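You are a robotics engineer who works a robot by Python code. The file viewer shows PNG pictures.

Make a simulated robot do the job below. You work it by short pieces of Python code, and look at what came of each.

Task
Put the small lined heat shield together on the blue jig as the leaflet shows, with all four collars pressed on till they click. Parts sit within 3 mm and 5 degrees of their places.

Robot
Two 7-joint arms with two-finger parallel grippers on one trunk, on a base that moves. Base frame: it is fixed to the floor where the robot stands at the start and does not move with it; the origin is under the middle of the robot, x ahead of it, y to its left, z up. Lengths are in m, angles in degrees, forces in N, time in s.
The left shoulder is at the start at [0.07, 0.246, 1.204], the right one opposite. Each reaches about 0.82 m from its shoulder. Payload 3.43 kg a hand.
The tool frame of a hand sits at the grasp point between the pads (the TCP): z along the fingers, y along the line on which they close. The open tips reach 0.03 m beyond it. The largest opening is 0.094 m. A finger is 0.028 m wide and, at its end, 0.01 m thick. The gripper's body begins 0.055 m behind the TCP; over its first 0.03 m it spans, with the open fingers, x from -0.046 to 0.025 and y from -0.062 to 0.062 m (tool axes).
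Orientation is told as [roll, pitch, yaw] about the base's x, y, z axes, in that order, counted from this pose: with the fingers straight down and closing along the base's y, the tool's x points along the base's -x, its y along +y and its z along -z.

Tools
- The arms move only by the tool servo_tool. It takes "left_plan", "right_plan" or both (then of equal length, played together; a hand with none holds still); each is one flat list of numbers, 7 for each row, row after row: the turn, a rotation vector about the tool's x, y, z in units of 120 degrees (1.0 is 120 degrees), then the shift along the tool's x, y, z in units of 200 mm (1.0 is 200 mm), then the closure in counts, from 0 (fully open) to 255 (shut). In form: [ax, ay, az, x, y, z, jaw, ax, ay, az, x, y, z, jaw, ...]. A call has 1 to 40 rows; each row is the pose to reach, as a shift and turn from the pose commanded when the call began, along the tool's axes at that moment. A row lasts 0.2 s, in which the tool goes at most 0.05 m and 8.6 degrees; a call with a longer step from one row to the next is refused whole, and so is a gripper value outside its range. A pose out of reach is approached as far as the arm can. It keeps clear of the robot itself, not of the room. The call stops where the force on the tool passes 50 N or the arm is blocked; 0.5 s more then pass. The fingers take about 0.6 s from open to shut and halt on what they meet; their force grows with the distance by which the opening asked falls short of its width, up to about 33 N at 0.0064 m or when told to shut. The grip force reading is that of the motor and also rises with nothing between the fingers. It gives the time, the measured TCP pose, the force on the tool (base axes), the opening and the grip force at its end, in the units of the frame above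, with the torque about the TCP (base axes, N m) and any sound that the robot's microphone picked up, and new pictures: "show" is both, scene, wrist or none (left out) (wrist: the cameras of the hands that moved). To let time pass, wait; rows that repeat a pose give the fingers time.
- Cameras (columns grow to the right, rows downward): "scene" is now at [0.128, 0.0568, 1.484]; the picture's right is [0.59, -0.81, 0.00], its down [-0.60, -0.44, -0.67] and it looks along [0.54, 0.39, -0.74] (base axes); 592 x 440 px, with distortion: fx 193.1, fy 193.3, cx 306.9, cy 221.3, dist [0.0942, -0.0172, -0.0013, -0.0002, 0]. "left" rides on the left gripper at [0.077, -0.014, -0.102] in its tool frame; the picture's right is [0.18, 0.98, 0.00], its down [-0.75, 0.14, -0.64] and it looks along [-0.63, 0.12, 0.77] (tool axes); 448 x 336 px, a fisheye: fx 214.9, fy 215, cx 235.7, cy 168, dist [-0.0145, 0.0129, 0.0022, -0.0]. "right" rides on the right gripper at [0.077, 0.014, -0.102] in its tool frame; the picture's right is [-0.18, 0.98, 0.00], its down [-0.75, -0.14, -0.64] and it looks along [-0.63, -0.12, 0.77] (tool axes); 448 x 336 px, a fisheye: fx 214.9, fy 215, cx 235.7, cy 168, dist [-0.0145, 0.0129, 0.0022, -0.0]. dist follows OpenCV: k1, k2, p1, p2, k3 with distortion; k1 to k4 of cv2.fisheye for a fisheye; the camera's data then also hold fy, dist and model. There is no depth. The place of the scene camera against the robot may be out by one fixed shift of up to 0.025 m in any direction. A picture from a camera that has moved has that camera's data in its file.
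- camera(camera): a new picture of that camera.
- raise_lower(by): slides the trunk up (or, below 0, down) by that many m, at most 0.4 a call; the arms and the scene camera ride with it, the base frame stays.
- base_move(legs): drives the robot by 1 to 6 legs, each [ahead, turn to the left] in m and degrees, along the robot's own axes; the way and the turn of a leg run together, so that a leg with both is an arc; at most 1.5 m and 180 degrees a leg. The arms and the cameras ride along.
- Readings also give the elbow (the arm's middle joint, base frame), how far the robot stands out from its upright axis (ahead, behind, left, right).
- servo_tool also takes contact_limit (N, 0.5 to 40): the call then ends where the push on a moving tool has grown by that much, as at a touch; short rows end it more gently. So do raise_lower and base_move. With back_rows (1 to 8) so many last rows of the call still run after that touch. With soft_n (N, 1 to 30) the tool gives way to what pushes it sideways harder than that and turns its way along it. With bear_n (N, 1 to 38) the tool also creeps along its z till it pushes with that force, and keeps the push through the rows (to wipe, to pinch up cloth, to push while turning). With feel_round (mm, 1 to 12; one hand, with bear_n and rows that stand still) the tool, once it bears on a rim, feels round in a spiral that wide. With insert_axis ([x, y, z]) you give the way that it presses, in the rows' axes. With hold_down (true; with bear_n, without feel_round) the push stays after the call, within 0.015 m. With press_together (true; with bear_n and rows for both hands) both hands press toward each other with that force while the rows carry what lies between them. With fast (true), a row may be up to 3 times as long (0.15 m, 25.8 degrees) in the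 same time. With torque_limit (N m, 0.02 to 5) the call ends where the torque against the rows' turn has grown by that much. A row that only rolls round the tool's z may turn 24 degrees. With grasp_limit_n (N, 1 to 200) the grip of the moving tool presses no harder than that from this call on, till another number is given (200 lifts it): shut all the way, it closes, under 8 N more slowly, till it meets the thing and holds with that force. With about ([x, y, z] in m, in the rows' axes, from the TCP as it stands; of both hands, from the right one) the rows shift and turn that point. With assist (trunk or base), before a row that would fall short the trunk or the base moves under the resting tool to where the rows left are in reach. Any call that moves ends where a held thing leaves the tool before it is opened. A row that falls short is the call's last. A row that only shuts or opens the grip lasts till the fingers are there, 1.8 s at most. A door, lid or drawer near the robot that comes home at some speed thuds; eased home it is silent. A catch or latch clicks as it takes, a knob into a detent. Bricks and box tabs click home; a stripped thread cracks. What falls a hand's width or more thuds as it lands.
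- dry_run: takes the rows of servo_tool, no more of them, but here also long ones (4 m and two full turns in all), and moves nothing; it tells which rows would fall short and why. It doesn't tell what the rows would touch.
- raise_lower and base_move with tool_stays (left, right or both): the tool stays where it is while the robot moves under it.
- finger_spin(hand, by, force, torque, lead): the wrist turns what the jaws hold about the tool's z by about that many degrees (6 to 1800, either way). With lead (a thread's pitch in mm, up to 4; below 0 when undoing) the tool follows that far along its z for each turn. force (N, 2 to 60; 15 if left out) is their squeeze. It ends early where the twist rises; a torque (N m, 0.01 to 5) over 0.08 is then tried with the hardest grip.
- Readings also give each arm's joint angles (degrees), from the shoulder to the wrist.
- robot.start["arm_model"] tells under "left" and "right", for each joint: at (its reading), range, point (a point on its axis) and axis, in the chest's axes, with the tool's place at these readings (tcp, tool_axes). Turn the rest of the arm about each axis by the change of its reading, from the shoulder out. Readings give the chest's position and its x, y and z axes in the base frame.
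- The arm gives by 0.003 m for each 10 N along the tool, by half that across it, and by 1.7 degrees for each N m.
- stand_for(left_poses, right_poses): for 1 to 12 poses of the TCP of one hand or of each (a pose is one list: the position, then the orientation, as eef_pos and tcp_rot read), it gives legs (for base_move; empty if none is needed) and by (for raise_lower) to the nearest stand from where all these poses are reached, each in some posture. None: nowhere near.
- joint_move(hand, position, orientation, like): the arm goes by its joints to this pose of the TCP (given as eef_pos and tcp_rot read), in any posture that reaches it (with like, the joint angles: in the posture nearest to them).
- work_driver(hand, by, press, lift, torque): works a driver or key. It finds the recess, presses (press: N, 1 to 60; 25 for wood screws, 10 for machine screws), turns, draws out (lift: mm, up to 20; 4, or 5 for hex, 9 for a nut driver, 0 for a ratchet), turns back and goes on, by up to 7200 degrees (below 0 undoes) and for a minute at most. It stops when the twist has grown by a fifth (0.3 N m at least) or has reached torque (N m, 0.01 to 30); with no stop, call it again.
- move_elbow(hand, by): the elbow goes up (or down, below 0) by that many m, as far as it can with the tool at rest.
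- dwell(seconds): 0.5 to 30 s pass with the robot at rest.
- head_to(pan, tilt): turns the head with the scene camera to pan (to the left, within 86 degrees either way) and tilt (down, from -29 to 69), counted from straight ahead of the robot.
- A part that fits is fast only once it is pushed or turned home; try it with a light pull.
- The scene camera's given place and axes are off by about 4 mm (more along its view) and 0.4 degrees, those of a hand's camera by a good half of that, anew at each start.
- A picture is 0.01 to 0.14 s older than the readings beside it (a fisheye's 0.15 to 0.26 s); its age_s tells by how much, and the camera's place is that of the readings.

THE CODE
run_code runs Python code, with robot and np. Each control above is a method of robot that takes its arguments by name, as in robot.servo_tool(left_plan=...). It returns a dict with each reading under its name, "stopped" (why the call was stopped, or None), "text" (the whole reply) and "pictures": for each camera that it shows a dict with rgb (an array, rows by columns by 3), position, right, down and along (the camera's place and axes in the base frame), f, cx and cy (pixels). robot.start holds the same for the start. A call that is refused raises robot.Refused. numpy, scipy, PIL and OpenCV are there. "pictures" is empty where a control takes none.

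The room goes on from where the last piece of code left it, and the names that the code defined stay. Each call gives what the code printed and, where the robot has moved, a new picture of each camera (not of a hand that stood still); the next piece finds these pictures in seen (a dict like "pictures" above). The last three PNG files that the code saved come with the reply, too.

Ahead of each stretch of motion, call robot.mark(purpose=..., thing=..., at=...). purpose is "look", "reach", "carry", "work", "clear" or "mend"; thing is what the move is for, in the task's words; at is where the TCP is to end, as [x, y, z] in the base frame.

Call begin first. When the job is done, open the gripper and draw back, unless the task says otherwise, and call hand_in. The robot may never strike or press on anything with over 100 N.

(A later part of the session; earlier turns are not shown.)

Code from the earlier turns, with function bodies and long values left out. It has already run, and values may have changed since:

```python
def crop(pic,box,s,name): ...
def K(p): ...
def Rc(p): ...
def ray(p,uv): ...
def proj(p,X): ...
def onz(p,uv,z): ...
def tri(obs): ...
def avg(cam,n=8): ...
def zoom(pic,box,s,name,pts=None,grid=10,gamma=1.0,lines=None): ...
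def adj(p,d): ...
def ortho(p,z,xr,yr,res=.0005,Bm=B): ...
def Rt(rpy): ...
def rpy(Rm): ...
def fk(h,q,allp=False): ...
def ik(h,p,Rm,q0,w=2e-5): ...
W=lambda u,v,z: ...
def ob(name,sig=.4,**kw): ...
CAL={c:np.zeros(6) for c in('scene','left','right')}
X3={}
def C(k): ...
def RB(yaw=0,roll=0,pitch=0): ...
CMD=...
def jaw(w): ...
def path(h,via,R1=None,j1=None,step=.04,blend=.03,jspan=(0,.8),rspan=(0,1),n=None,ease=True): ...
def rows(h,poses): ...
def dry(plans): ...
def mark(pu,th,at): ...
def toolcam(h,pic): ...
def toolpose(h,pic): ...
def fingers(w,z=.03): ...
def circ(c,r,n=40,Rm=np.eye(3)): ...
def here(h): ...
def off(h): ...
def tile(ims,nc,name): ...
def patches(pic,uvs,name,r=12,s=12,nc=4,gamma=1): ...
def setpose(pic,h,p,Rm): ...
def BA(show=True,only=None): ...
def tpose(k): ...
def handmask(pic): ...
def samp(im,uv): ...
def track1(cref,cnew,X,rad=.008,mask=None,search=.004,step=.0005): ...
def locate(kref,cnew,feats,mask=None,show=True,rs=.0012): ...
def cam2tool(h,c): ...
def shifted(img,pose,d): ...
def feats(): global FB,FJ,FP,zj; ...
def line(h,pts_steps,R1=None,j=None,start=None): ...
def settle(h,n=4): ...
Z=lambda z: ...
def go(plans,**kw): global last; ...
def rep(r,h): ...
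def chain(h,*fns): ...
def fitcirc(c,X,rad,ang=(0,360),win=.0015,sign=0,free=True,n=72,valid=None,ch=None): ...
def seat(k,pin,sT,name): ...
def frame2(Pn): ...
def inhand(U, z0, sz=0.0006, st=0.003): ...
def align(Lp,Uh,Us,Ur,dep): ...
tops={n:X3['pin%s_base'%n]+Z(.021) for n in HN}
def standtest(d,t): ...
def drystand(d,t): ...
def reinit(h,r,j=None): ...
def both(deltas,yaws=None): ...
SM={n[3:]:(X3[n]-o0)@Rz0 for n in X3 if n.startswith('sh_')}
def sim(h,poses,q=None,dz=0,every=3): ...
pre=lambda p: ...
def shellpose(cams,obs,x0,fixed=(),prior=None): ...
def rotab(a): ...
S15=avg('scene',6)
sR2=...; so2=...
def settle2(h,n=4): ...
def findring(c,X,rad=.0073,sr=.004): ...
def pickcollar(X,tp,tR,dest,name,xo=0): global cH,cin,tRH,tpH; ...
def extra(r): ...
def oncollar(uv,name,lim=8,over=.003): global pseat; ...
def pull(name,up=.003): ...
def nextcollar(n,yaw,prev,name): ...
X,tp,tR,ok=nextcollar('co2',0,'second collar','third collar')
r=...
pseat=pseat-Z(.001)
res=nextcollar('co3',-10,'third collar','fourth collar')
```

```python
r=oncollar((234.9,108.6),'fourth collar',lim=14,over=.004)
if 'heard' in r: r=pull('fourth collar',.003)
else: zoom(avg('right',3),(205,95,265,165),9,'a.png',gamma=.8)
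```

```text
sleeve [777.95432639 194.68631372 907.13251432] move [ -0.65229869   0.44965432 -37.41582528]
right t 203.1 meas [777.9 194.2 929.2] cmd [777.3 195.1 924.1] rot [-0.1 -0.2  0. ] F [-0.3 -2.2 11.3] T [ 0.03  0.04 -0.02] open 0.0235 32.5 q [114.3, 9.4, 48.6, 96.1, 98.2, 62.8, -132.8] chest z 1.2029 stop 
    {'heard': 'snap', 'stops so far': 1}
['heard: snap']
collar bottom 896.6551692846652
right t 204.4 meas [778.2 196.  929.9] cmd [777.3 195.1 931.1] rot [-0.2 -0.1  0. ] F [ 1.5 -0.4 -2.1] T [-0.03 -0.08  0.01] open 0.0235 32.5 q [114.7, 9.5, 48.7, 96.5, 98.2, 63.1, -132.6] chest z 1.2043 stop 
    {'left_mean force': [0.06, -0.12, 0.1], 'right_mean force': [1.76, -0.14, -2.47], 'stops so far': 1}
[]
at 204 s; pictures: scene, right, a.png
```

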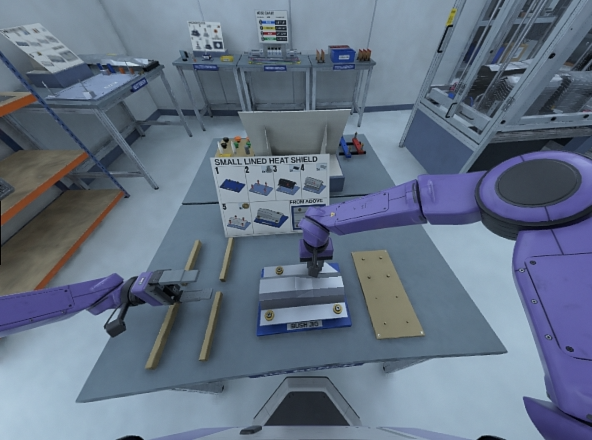

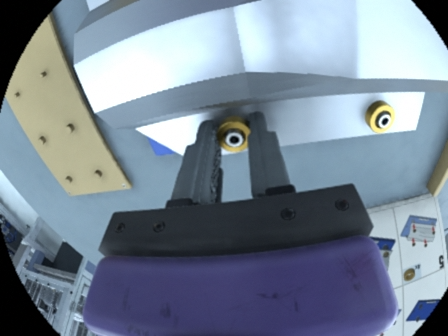

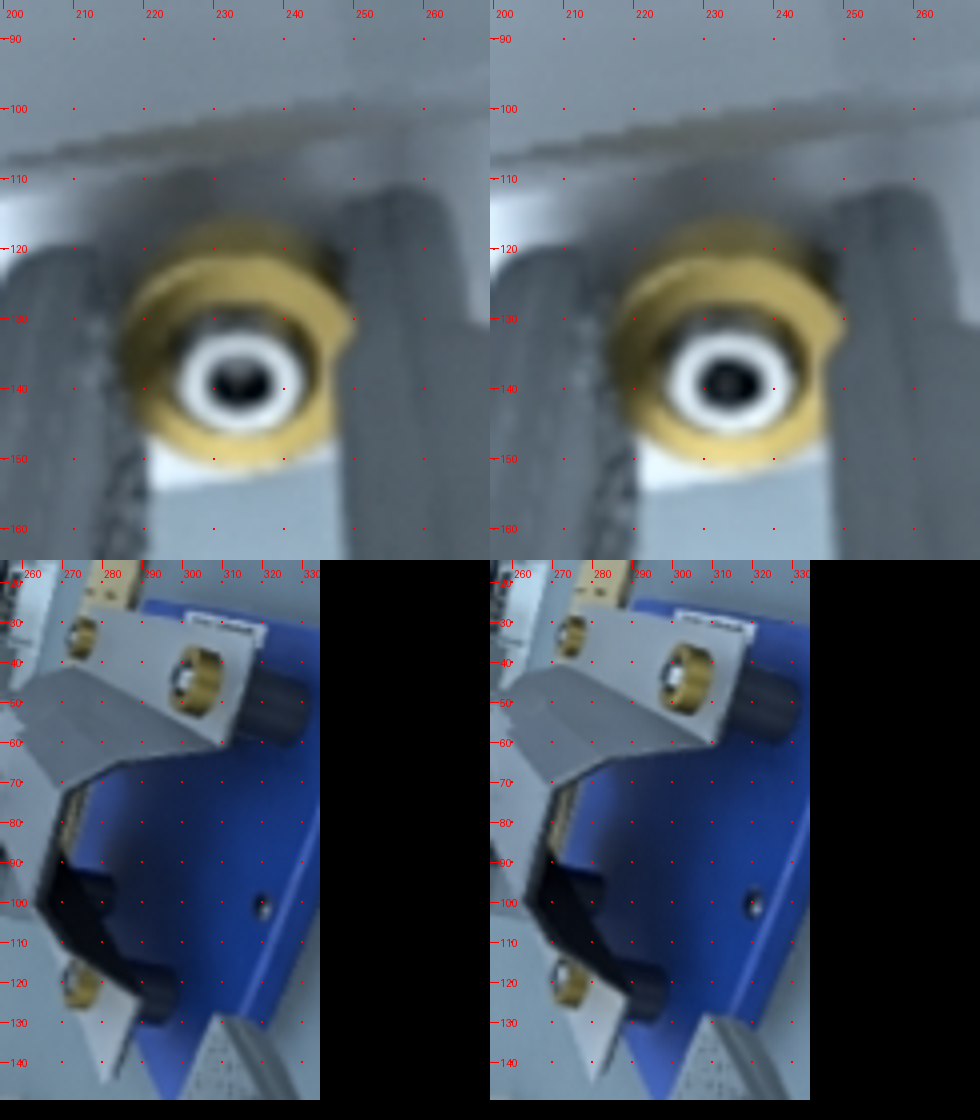

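```python
h='right';p=np.r_[CMD[h][0][:2],pseat[2]-.001];Rm=CMD[h][1];tg=W(.69,.04,1.07)
mark('clear','heat shield',tg)
go({h:[[p,Rm,255],[p,Rm,255],[p,Rm,jaw(.034)]]})
r=go({h:path(h,[np.r_[p[:2],1.0],tg],j1=0,blend=.035,jspan=(.2,.9))})
cF,tp,tR=settle2(h);LF=avg('left',5);SF=avg('scene',6)
cLF=adj(LF,CAL['left']);cSF=adj(SF,CAL['scene'])
P_=list(tops.values())+[so2+sR2@SM[n] for n in('cNL','cNR','cFL','cFR','fL','2L','3L')]
zoom(cF,(270,25,448,190),6,'a.png',pts=[proj(cF,X) for X in P_+[X3['screwR']]],grid=0)
zoom(LF,(255,15,340,150),8,'b.png',pts=[proj(cLF,X) for X in P_+[X3['screwL']]],grid=0)
tile([zoom(x,(240,250,365,345),6,None,grid=20) for x in(S15,SF)],2,'c.png')
```

```text
right t 205.3 meas [777.3 195.2 928. ] cmd [777.3 195.1 927.1] rot [-0.2 -0.1  0. ] F [-0.6  0.5  2.1] T [0.05 0.05 0.01] open 0.0347 0.3 q [114.4, 9.4, 48.7, 96.5, 98.0, 62.9, -132.4] chest z 1.204 stop 
    {'left_mean force': [-0.07, 0.04, 0.17], 'right_mean force': [0.68, -0.38, 0.56], 'stops so far': 1}
right t 207.7 meas [ 692.1   39.3 1070.1] cmd [ 690.   40. 1070.] rot [ 0.2 -0.2  0. ] F [0.3 0.5 0.3] T [-0.01  0.    0.01] open 0.0915 0.0 q [148.5, 45.2, 38.9, 127.6, 97.5, 79.0, -149.3] chest z 1.2042 stop 
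    {'stops so far': 1}
  settled [ 691.3   40.2 1070.1] diff [-1.5  2.1 -0.3] F [ 0.2 -0.  -0. ] open 0.0915
at 208 s; pictures: scene, right, a.png, b.png, c.png
```

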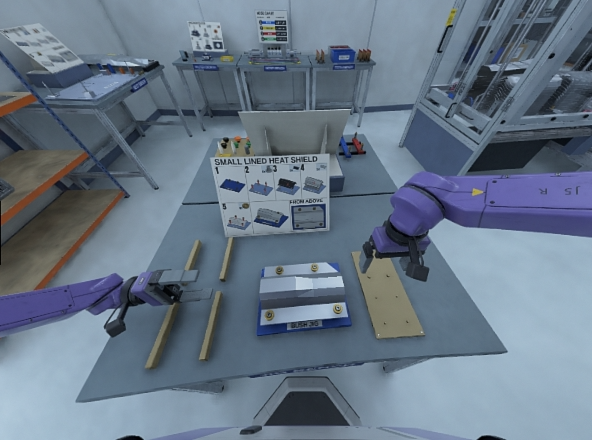

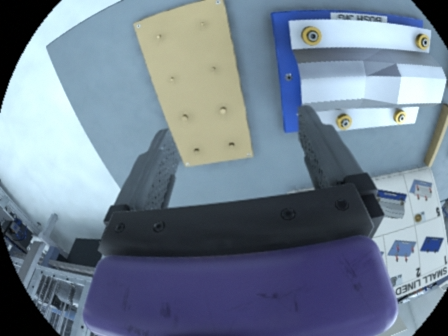

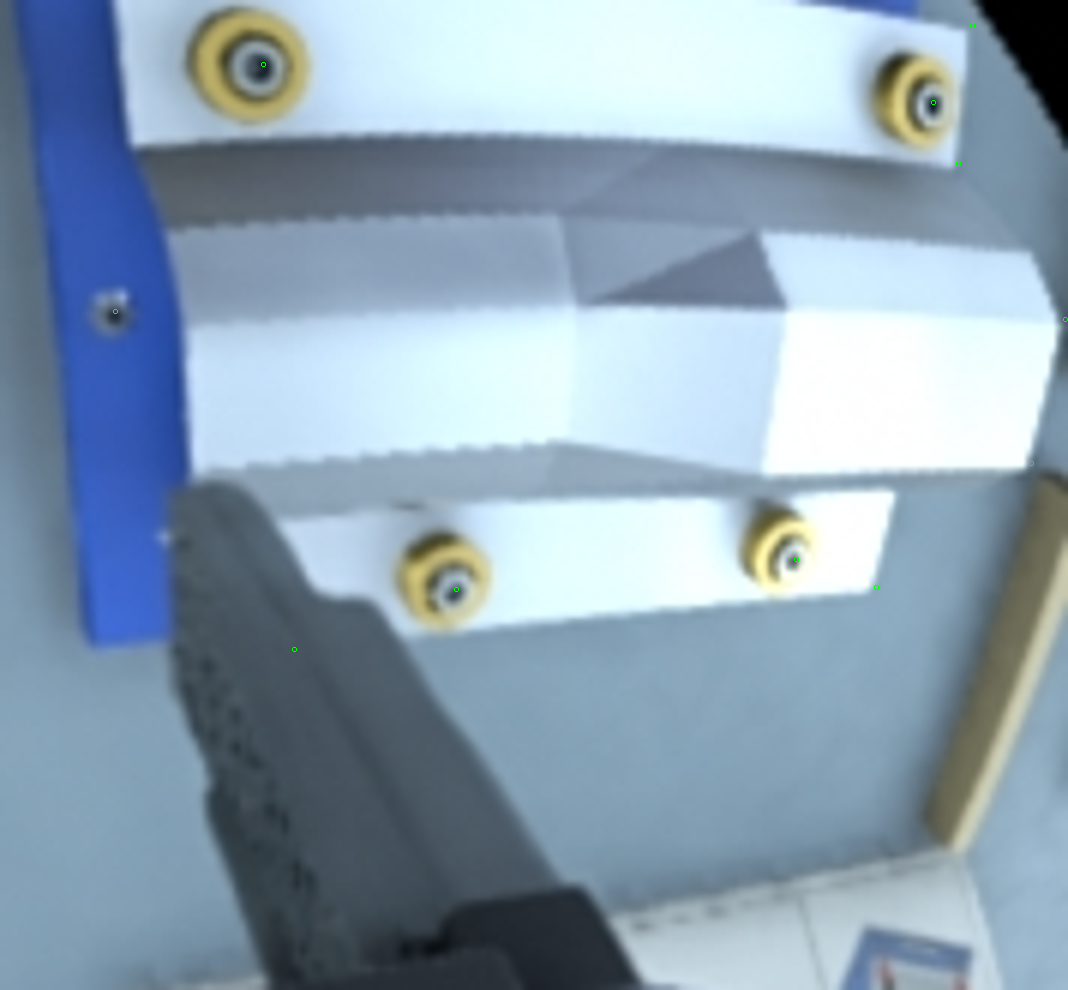

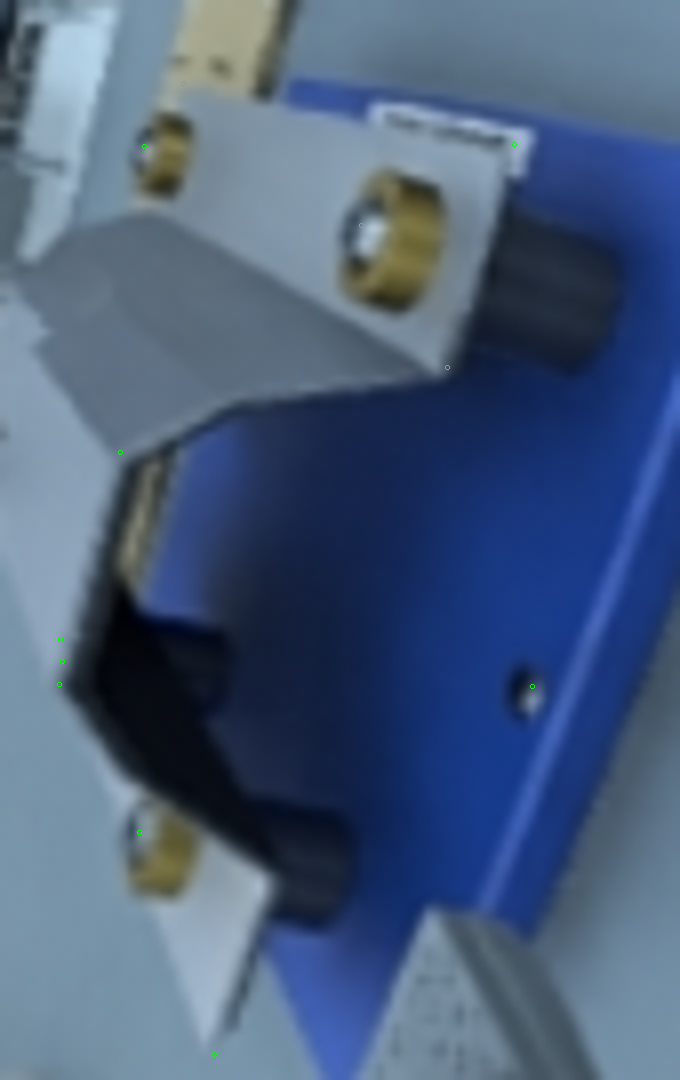

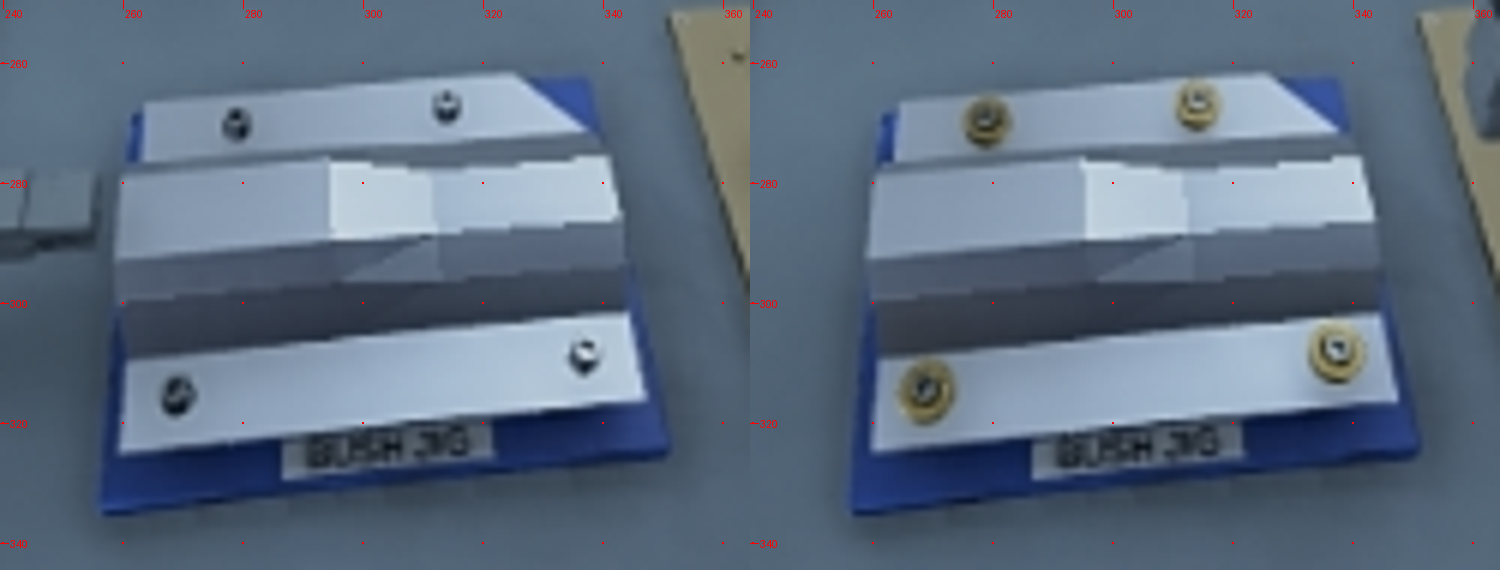

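Request:
hand_in()

```text
Handed in.
```

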